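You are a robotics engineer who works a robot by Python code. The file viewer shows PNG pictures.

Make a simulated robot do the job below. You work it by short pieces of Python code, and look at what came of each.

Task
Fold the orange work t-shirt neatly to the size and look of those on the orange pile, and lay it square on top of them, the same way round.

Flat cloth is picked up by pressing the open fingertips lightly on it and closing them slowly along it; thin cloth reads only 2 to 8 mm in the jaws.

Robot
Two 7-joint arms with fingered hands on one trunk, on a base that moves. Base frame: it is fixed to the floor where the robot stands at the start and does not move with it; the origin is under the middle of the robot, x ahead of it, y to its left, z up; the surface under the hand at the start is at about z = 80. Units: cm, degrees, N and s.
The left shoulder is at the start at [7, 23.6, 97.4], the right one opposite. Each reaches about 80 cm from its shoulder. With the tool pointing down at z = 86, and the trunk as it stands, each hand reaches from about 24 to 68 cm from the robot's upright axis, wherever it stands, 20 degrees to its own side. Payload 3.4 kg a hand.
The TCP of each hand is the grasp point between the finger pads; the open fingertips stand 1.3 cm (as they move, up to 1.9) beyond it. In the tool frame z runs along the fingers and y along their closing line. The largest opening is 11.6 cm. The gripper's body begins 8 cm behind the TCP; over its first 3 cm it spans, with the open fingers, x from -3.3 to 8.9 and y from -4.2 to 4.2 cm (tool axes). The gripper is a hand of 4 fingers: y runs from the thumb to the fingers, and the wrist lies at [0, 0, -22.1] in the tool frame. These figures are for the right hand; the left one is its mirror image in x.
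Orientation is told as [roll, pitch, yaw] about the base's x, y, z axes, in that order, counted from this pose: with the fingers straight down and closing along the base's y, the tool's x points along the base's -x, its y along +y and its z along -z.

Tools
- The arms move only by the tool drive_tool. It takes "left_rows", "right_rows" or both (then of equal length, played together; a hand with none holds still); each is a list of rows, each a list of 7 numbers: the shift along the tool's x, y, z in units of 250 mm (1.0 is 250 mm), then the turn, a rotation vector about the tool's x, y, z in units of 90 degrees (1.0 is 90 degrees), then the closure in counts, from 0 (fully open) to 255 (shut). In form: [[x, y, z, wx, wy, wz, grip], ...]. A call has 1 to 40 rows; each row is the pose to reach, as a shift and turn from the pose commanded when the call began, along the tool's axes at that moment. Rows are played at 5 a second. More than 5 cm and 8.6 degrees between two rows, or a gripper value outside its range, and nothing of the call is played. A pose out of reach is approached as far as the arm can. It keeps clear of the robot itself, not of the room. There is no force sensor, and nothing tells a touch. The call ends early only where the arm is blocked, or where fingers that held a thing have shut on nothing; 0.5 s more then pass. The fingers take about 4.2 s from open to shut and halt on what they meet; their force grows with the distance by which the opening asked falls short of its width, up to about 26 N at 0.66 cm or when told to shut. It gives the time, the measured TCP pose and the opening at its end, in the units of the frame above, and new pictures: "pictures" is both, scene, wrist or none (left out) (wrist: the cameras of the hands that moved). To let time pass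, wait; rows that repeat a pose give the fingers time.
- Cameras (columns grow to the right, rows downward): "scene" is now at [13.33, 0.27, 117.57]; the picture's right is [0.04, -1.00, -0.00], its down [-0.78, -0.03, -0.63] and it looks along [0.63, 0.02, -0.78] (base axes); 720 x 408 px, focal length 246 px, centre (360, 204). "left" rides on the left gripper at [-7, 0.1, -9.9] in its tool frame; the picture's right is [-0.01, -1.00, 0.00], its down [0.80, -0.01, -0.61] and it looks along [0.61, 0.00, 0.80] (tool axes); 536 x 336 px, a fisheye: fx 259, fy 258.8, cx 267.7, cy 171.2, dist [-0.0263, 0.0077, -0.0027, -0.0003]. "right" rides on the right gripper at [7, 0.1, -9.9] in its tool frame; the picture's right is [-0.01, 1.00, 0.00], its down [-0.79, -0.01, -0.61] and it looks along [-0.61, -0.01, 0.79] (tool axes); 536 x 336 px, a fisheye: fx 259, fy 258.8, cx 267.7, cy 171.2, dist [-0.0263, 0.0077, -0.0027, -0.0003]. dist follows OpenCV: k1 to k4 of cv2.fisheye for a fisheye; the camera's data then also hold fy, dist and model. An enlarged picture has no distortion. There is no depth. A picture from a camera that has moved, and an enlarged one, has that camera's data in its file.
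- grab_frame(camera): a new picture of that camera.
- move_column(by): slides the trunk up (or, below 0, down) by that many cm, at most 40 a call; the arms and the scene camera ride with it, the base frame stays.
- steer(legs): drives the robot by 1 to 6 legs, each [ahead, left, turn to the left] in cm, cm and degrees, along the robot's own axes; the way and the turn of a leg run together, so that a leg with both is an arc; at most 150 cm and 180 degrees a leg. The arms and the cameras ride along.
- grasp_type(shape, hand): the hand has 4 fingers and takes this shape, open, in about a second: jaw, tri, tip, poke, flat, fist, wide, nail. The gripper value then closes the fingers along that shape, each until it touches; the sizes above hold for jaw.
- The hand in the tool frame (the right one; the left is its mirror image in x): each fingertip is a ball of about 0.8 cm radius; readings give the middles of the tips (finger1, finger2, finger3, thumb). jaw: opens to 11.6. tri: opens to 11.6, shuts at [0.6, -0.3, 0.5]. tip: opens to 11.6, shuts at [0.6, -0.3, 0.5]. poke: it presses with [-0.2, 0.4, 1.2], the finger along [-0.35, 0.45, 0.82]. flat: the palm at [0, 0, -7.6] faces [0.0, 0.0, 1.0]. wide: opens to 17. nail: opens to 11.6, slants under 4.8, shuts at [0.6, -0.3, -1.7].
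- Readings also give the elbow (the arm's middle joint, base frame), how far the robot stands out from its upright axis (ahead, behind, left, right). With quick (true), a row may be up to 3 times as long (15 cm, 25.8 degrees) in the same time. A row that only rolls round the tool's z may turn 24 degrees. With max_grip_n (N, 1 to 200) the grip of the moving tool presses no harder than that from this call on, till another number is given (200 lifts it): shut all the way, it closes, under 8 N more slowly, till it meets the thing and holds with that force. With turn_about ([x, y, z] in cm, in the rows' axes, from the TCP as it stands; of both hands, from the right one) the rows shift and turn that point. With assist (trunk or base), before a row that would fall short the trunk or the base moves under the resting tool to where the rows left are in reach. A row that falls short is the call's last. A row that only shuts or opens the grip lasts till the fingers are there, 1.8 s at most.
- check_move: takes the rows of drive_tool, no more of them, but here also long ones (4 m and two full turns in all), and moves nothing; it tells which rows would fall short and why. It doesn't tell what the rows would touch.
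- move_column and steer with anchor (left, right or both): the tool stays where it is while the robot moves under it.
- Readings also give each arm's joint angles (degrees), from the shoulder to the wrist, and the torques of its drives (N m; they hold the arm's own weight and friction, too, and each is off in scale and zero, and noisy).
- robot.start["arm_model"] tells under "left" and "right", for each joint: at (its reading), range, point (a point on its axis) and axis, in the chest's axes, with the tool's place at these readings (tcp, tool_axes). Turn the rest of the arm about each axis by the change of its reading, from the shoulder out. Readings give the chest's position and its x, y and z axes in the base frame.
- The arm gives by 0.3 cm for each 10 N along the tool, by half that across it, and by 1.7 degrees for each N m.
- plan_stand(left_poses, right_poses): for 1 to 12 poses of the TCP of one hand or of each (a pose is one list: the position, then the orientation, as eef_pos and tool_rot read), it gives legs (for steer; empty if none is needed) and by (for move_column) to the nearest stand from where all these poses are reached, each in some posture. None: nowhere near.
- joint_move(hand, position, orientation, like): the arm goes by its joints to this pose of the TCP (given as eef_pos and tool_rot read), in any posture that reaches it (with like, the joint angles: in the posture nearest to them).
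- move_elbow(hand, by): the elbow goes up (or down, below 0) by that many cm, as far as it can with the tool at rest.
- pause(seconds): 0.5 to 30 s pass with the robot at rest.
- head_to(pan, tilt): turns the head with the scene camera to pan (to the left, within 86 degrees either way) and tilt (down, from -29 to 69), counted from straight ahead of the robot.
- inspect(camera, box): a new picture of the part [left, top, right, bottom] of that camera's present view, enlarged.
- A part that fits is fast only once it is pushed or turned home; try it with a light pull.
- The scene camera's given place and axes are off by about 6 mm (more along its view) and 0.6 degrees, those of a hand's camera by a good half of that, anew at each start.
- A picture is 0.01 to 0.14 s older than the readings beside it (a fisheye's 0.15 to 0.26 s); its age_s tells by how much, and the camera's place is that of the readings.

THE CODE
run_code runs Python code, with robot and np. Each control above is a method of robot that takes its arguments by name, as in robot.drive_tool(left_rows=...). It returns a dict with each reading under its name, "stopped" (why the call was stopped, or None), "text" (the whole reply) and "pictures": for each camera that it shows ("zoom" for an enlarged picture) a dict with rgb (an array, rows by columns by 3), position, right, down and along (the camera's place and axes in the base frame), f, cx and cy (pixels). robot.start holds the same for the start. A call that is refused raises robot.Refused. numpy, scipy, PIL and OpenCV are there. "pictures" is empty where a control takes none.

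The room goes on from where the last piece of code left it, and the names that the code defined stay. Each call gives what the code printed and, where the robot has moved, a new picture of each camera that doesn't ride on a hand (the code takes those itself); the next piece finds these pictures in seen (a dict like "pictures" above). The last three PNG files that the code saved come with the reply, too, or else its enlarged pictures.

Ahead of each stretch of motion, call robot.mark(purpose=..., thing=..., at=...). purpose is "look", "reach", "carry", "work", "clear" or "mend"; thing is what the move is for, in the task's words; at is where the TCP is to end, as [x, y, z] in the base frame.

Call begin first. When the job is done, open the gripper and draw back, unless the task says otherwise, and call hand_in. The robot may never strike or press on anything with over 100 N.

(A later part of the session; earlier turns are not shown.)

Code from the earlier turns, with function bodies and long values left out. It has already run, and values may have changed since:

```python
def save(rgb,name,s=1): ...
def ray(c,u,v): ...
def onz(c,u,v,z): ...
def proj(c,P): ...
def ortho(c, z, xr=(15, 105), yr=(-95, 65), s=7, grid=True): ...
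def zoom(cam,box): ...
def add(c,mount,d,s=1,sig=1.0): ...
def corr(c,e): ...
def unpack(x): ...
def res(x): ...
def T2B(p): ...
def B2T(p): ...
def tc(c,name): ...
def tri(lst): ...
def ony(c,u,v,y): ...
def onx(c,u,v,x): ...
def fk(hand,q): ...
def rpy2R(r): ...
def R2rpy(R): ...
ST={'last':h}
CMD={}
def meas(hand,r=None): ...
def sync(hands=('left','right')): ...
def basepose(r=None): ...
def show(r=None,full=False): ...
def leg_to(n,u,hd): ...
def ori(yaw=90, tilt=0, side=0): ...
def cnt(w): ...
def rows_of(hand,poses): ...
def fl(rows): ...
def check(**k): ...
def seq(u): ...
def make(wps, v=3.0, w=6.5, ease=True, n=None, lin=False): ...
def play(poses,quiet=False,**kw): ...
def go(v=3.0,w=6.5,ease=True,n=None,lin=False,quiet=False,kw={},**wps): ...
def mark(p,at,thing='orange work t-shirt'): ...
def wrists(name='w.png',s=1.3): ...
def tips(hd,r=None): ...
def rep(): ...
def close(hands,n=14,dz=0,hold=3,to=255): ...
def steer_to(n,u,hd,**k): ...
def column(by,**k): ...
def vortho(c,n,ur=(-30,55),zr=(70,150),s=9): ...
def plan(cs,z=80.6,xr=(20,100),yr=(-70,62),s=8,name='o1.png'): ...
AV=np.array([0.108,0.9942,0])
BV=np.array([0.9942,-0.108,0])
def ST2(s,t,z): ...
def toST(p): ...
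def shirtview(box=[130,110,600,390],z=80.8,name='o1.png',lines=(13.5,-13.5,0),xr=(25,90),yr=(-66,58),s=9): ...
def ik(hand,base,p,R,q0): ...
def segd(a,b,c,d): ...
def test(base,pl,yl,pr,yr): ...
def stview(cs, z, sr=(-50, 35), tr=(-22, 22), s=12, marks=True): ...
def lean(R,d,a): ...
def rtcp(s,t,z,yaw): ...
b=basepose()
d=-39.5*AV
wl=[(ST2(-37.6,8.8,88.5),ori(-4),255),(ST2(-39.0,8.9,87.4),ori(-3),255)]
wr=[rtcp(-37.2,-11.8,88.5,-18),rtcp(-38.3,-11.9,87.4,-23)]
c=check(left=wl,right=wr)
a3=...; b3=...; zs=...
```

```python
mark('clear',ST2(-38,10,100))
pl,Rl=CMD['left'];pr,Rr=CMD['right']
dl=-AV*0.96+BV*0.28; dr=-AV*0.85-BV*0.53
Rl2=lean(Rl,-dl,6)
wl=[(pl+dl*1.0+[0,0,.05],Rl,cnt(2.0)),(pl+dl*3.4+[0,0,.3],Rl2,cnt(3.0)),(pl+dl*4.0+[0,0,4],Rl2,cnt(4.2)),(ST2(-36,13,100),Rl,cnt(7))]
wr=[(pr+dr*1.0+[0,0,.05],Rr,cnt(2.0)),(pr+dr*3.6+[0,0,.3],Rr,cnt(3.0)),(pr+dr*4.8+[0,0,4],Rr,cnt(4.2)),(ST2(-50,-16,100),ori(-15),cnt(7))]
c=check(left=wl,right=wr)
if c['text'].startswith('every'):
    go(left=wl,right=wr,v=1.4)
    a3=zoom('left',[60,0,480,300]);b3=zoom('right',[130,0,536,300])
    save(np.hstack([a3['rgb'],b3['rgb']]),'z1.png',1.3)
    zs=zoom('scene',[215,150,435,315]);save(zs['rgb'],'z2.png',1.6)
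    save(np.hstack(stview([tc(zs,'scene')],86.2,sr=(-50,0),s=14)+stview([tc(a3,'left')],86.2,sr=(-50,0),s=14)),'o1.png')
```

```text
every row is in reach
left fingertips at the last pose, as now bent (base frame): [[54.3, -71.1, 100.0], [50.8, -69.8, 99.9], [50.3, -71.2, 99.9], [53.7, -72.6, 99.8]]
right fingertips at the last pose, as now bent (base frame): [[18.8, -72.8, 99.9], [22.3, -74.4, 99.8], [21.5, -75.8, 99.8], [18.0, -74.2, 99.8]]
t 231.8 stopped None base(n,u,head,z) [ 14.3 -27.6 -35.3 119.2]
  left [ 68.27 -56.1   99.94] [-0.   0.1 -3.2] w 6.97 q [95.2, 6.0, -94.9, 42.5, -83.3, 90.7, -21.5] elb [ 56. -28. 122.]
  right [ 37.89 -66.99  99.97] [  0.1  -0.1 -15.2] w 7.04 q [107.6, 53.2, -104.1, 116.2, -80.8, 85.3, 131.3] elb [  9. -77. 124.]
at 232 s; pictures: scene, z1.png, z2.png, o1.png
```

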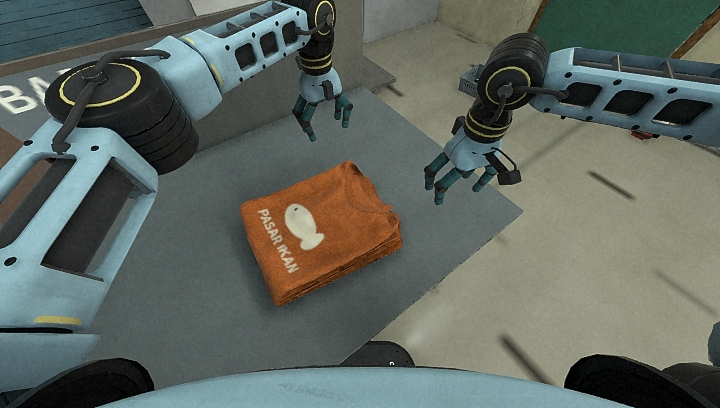

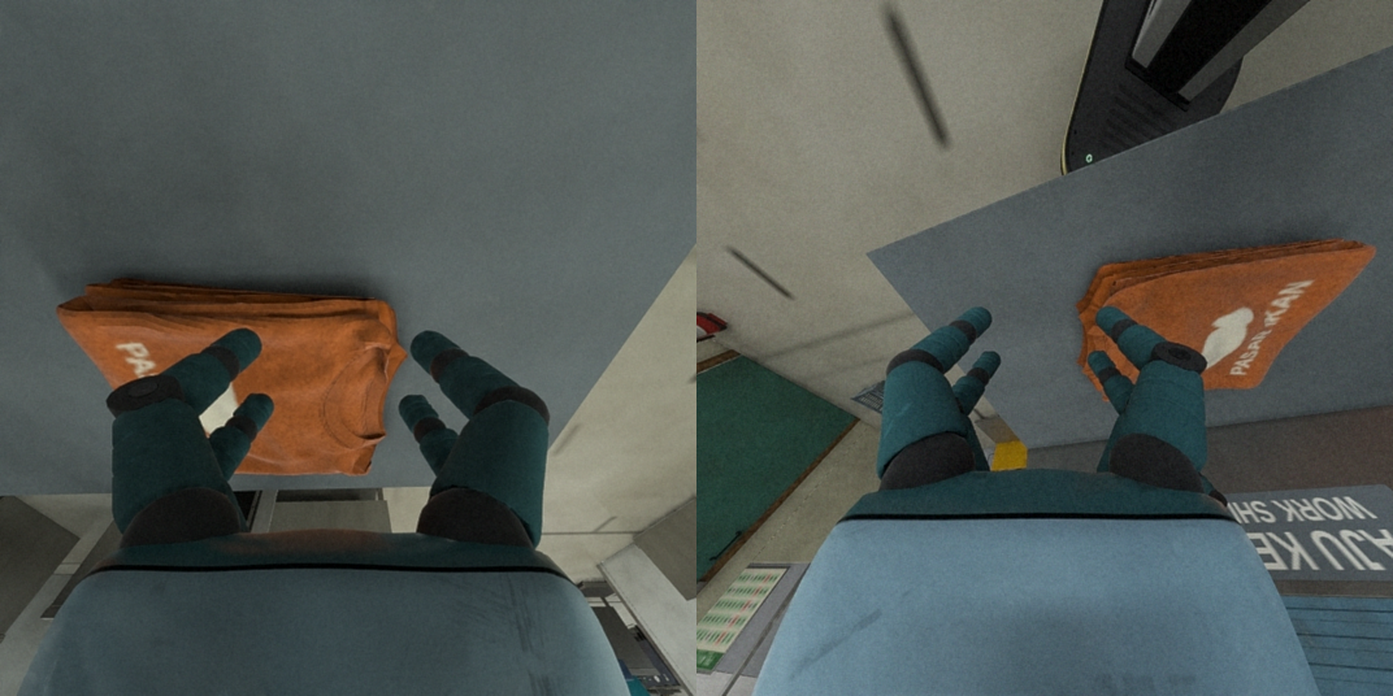

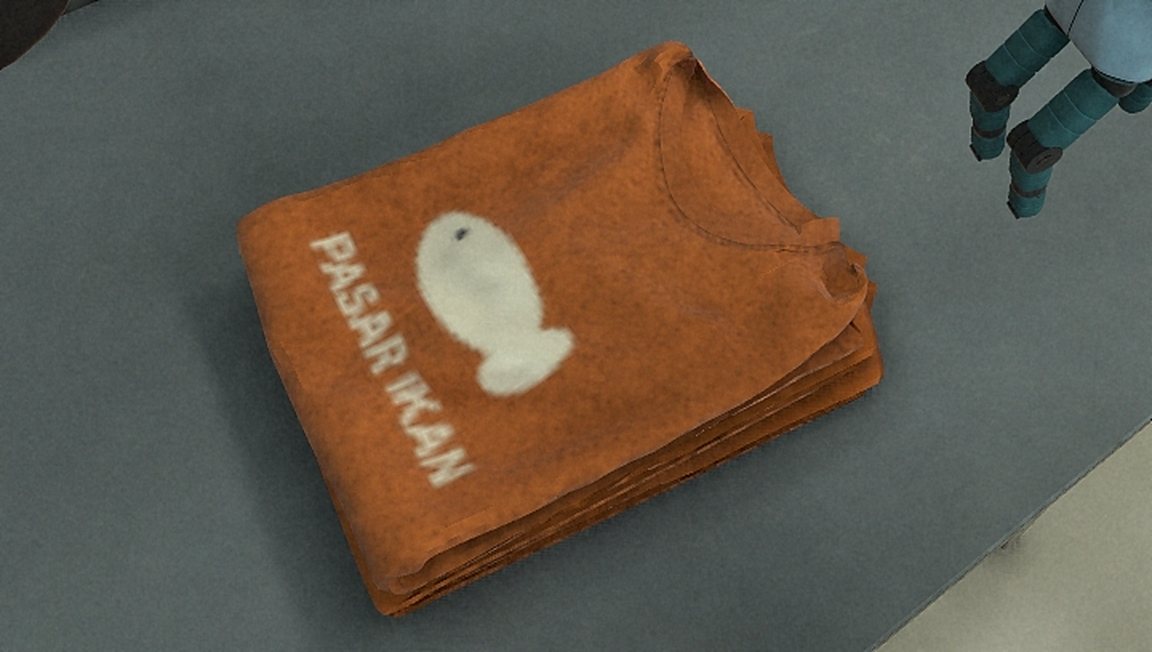

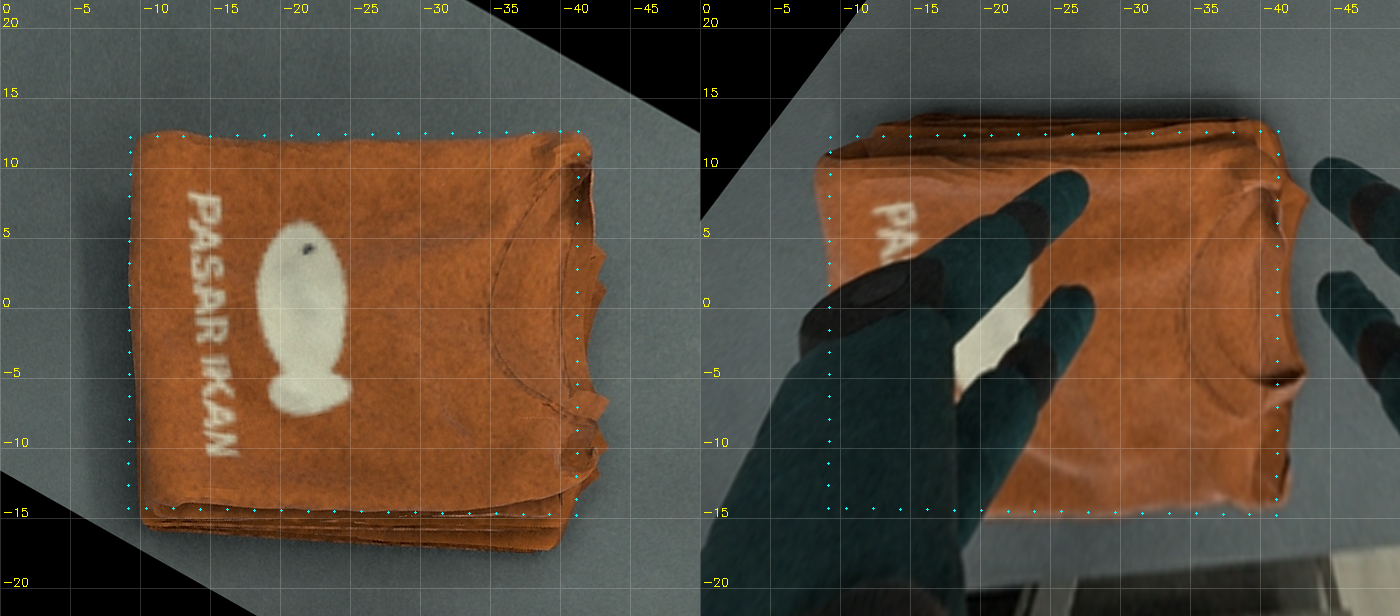

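```python
zs=zoom('scene',[325,152,415,252]);save(zs['rgb'],'z2.png',1.7)
a3=zoom('left',[215,75,350,270]);b3=zoom('right',[255,60,390,215])
save(np.hstack([a3['rgb'],b3['rgb']]),'z1.png',1.5)
a4=zoom('left',[50,40,330,170]);save(a4['rgb'],'z3.png',1.8)
```

```text
at 232 s; pictures: z2.png, z1.png, z3.png
```

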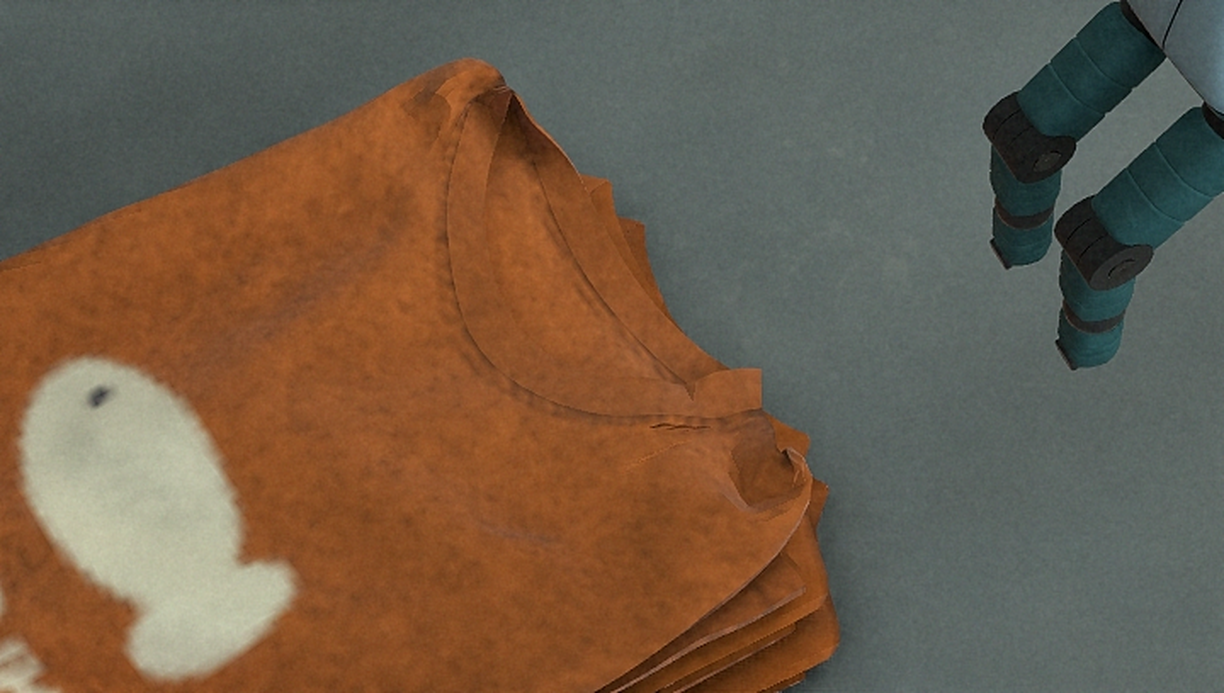

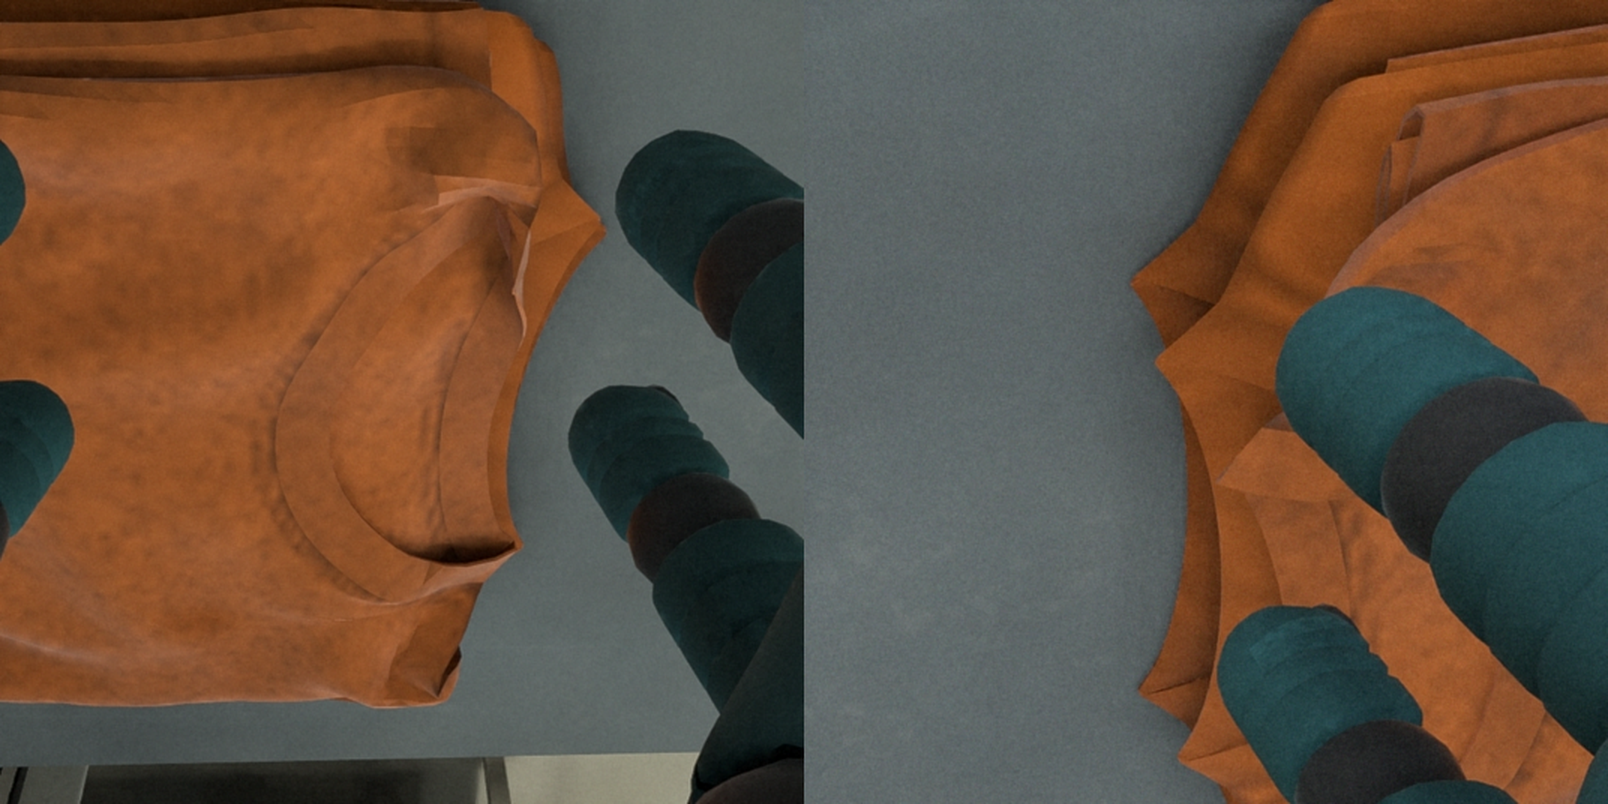

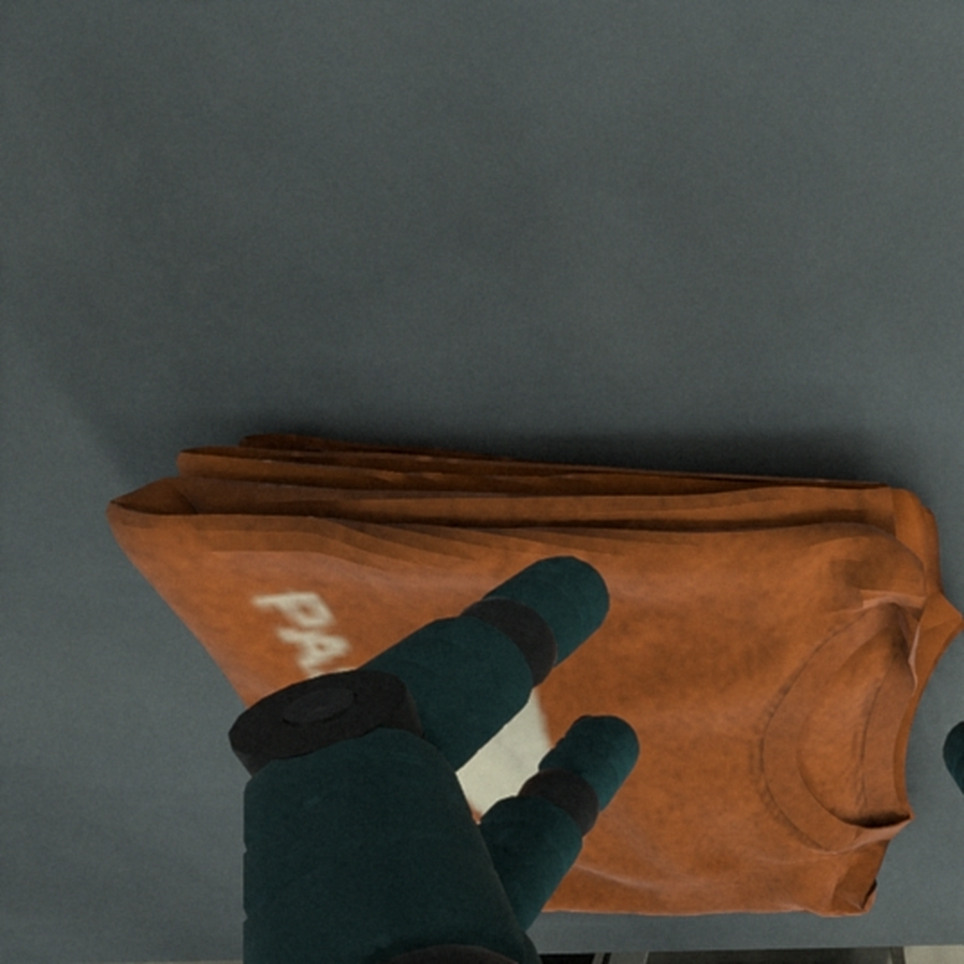

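```python
cs=tc(zs,'scene');cl_=tc(a3,'left');cl4=tc(a4,'left')
def T3(nm,l):
    p,e=tri(l);print(nm,toST(p),p[2],e)
T3('far collar tip',[(cs,512/1.7,90/1.7),(cl_,530/1.5,230/1.5)])
T3('near collar tip',[(cs,760/1.7,369/1.7),(cl_,520/1.5,546/1.5)])
T3('near corner',[(cs,808/1.7,470/1.7),(cl_,445/1.5,697/1.5)])
b4=zoom('right',[330,30,536,230]);save(b4['rgb'],'z1.png',1.8)
zs2=zoom('scene',[230,180,340,312]);save(zs2['rgb'],'z2.png',1.8)
```

```text
far collar tip [-41.3   8.5] 87.88 [array([-2.9,  1.6]), array([5.6, 1.8])]
near collar tip [-44.  -6.] 84.93 [array([-1.6,  1. ]), array([2. , 0.8])]
near corner [-41.7 -11.7] 87.65 [array([-3.1,  1.9]), array([3.5, 1.5])]
at 232 s; pictures: z1.png, z2.png
```

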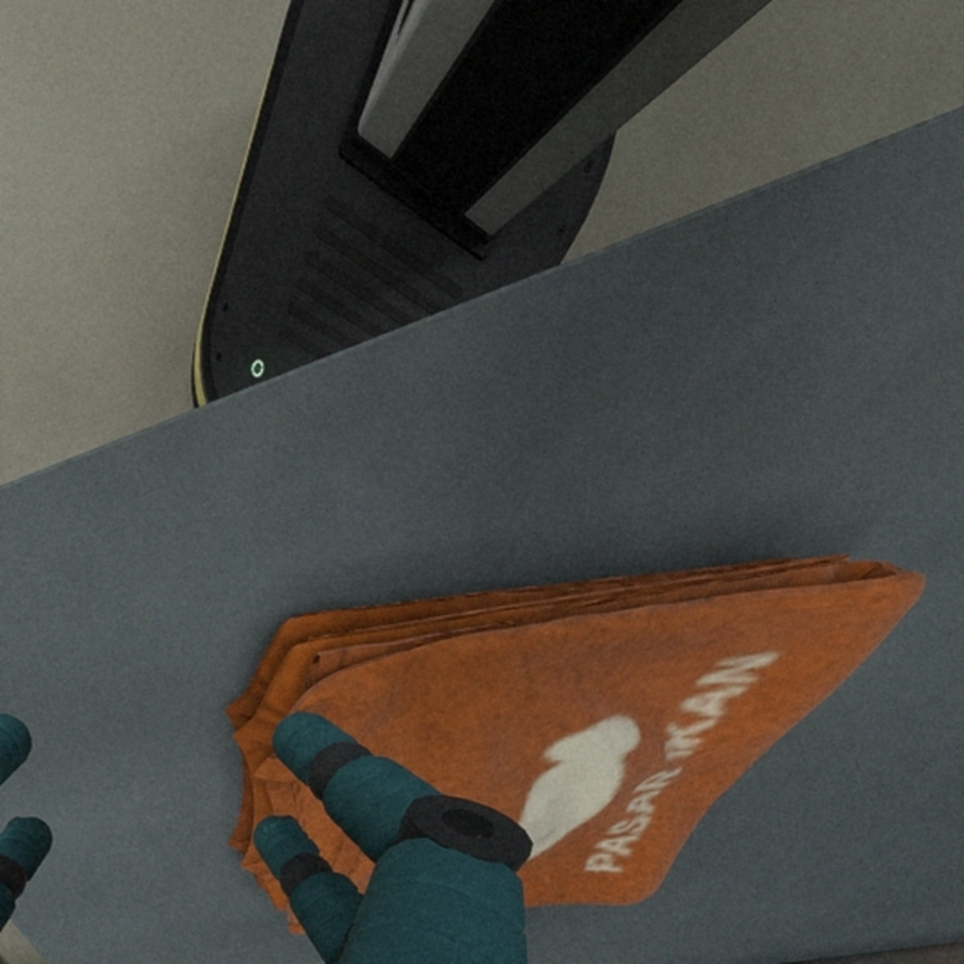

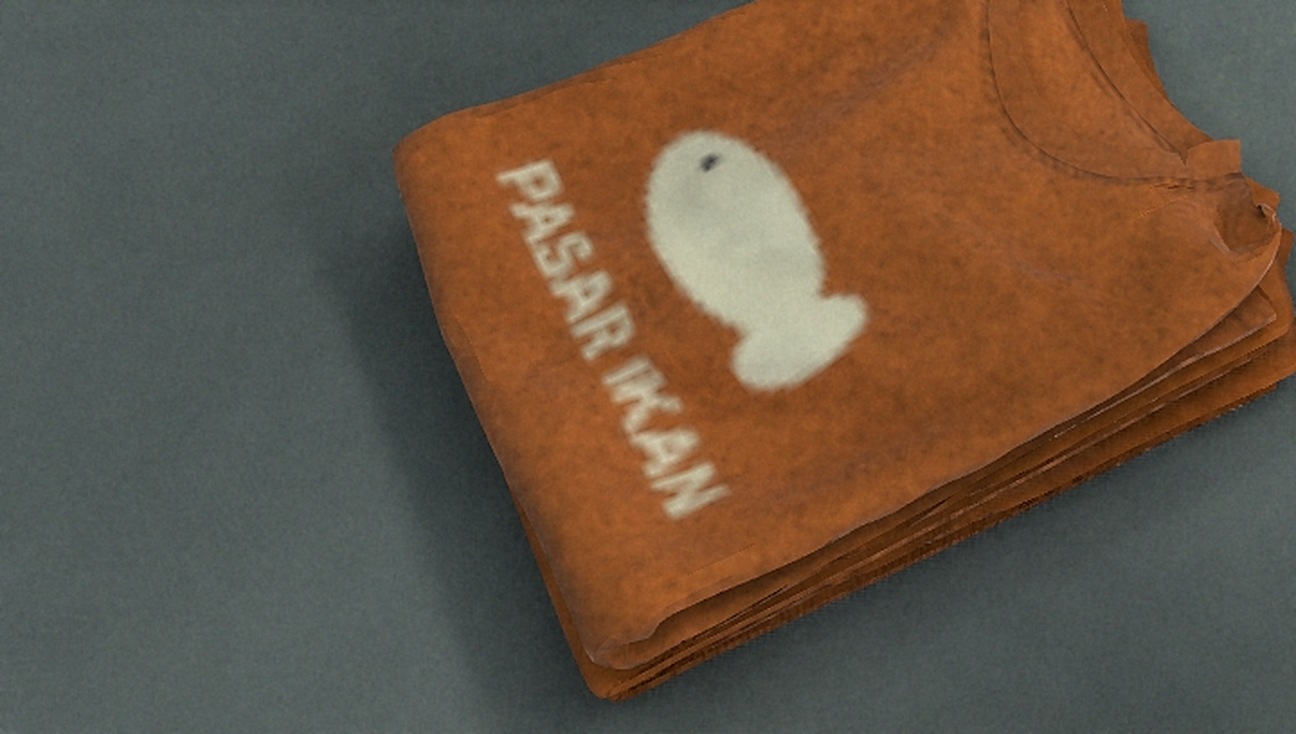

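```python
cs2=tc(zs2,'scene');cr4=tc(b4,'right')
T3('N top end',[(cs2,729/1.8,497/1.8),(cr4,729/1.8,657/1.8)])
T3('N bottom end',[(cs2,676/1.8,518/1.8),(cr4,776/1.8,654/1.8)])
T3('P foot',[(cs2,499/1.8,176/1.8),(cr4,620/1.8,870/1.8),(cl4,256/1.8,600/1.8)])
T3('P top',[(cs2,550/1.8,161/1.8),(cr4,588/1.8,870/1.8),(cl4,313/1.8,593/1.8)])
T3('tail notch',[(cs2,826/1.8,296/1.8),(cr4,566/1.8,762/1.8)])
T3('far fold corner',[(cs2,396/1.8,150/1.8),(cr4,655/1.8,895/1.8),(cl4,108/1.8,505/1.8)])
T3('near fold corner',[(cs2,590/1.8,655/1.8),(cr4,924/1.8,578/1.8)])
T3('front neck dip',[(cs,463/1.7,330/1.7),(cl_,277/1.5,450/1.5)])
```

```text
N top end [-17.1 -11. ] 86.9 [array([-0.2, -0.6]), array([ 0.2, -0.4])]
N bottom end [-15.  -10.9] 87.26 [array([-0.2, -0.6]), array([ 0.2, -0.4])]
P foot [-13.5   7.5] 87.16 [array([-2.1,  0.2]), array([-0.9,  0.2]), array([1.7, 1.1])]
P top [-15.6   7.6] 86.65 [array([-3.2, -0.3]), array([-1.5, -0. ]), array([2.2, 1.9])]
tail notch [-23.7  -5.4] 87.6 [array([0. , 0.2]), array([0. , 0.1])]
far fold corner [-9.8 10.9] 87.44 [array([-4.6,  0.1]), array([-5.6, -0.4]), array([-1.2,  5.5])]
near fold corner [-10.6 -14. ] 87.19 [array([-0.7, -1.8]), array([ 0.7, -1.5])]
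front neck dip [-34.7  -0.2] 86.83 [array([ 0.7, -0.2]), array([-1. , -0.3])]
at 232 s; pictures: none, as the robot has not moved
```

```python
mark('clear',[52,-30,106])
wl=[([52,-30,106],ori(-20),0)];wr=[([24,-68,106],ori(-15),0)]
c=check(left=wl,right=wr)
if c['text'].startswith('every'):
    go(left=wl,right=wr,v=2.2)
    ST['last']=robot.pause(seconds=1.5)
    zs=zoom('scene',[215,150,435,315]);save(zs['rgb'],'z2.png',1.5)
    save(stview([tc(zs,'scene')],86.8,sr=(-50,0),s=16)[0],'o1.png')
```

```text
every row is in reach
left fingertips at the last pose, as now bent (base frame): [[47.1, -39.4, 105.4], [43.9, -37.2, 105.4], [39.1, -44.3, 105.4], [42.1, -46.4, 105.4]]
right fingertips at the last pose, as now bent (base frame): [[6.9, -67.2, 105.5], [10.2, -69.0, 105.5], [6.0, -76.5, 105.5], [2.7, -74.6, 105.5]]
t 235.8 stopped None base(n,u,head,z) [ 14.2 -27.4 -35.3 119.2]
  left [ 52.05 -29.85 105.97] [  0.    0.1 -19.8] w 11.56 q [106.3, 66.0, -86.8, 136.0, -72.2, 97.6, -3.1] elb [ 58.  -0. 123.]
  right [ 24.06 -68.03 106.04] [  0.1  -0.1 -15.2] w 11.53 q [117.0, 83.4, -97.0, 137.7, -73.1, 100.8, 125.7] elb [ -5. -76. 122.]
at 237 s; pictures: scene, z2.png, o1.png
```

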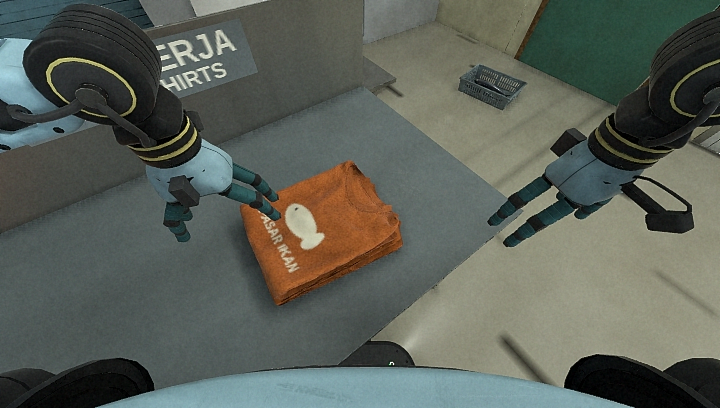

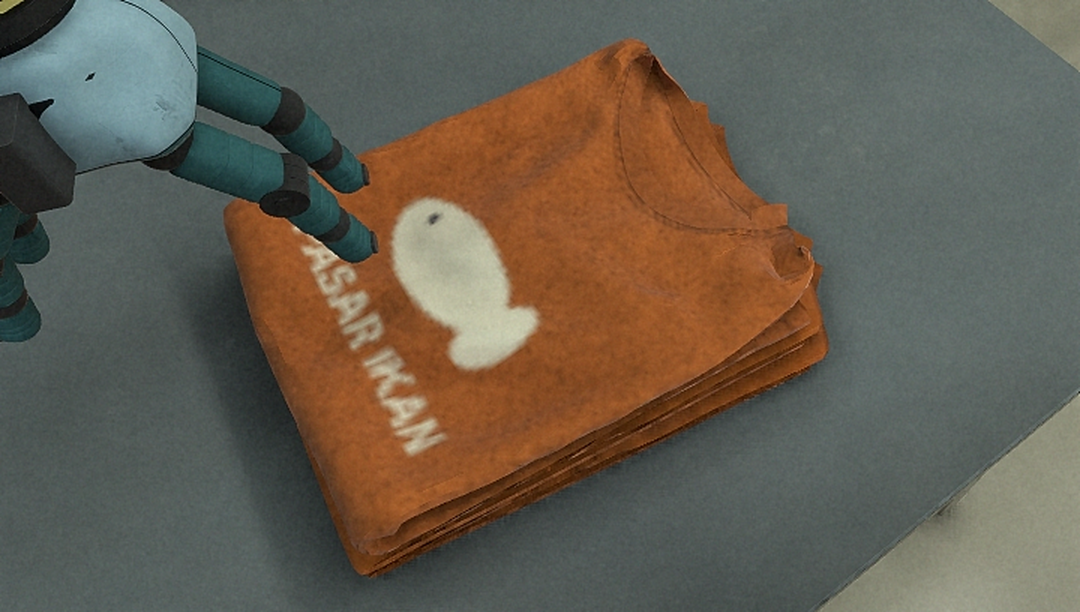

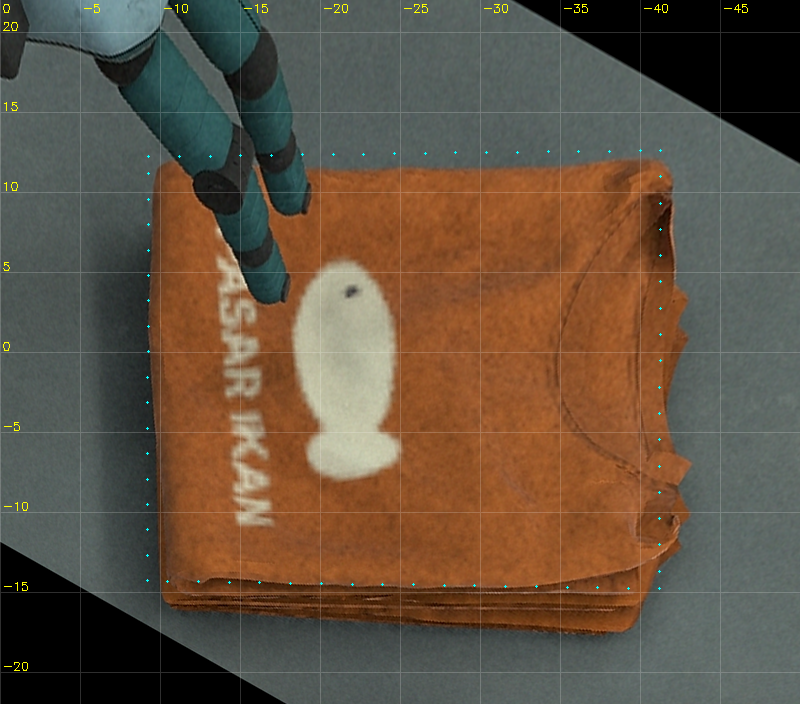

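Request:
hand_in()

```text
Handed in.
```

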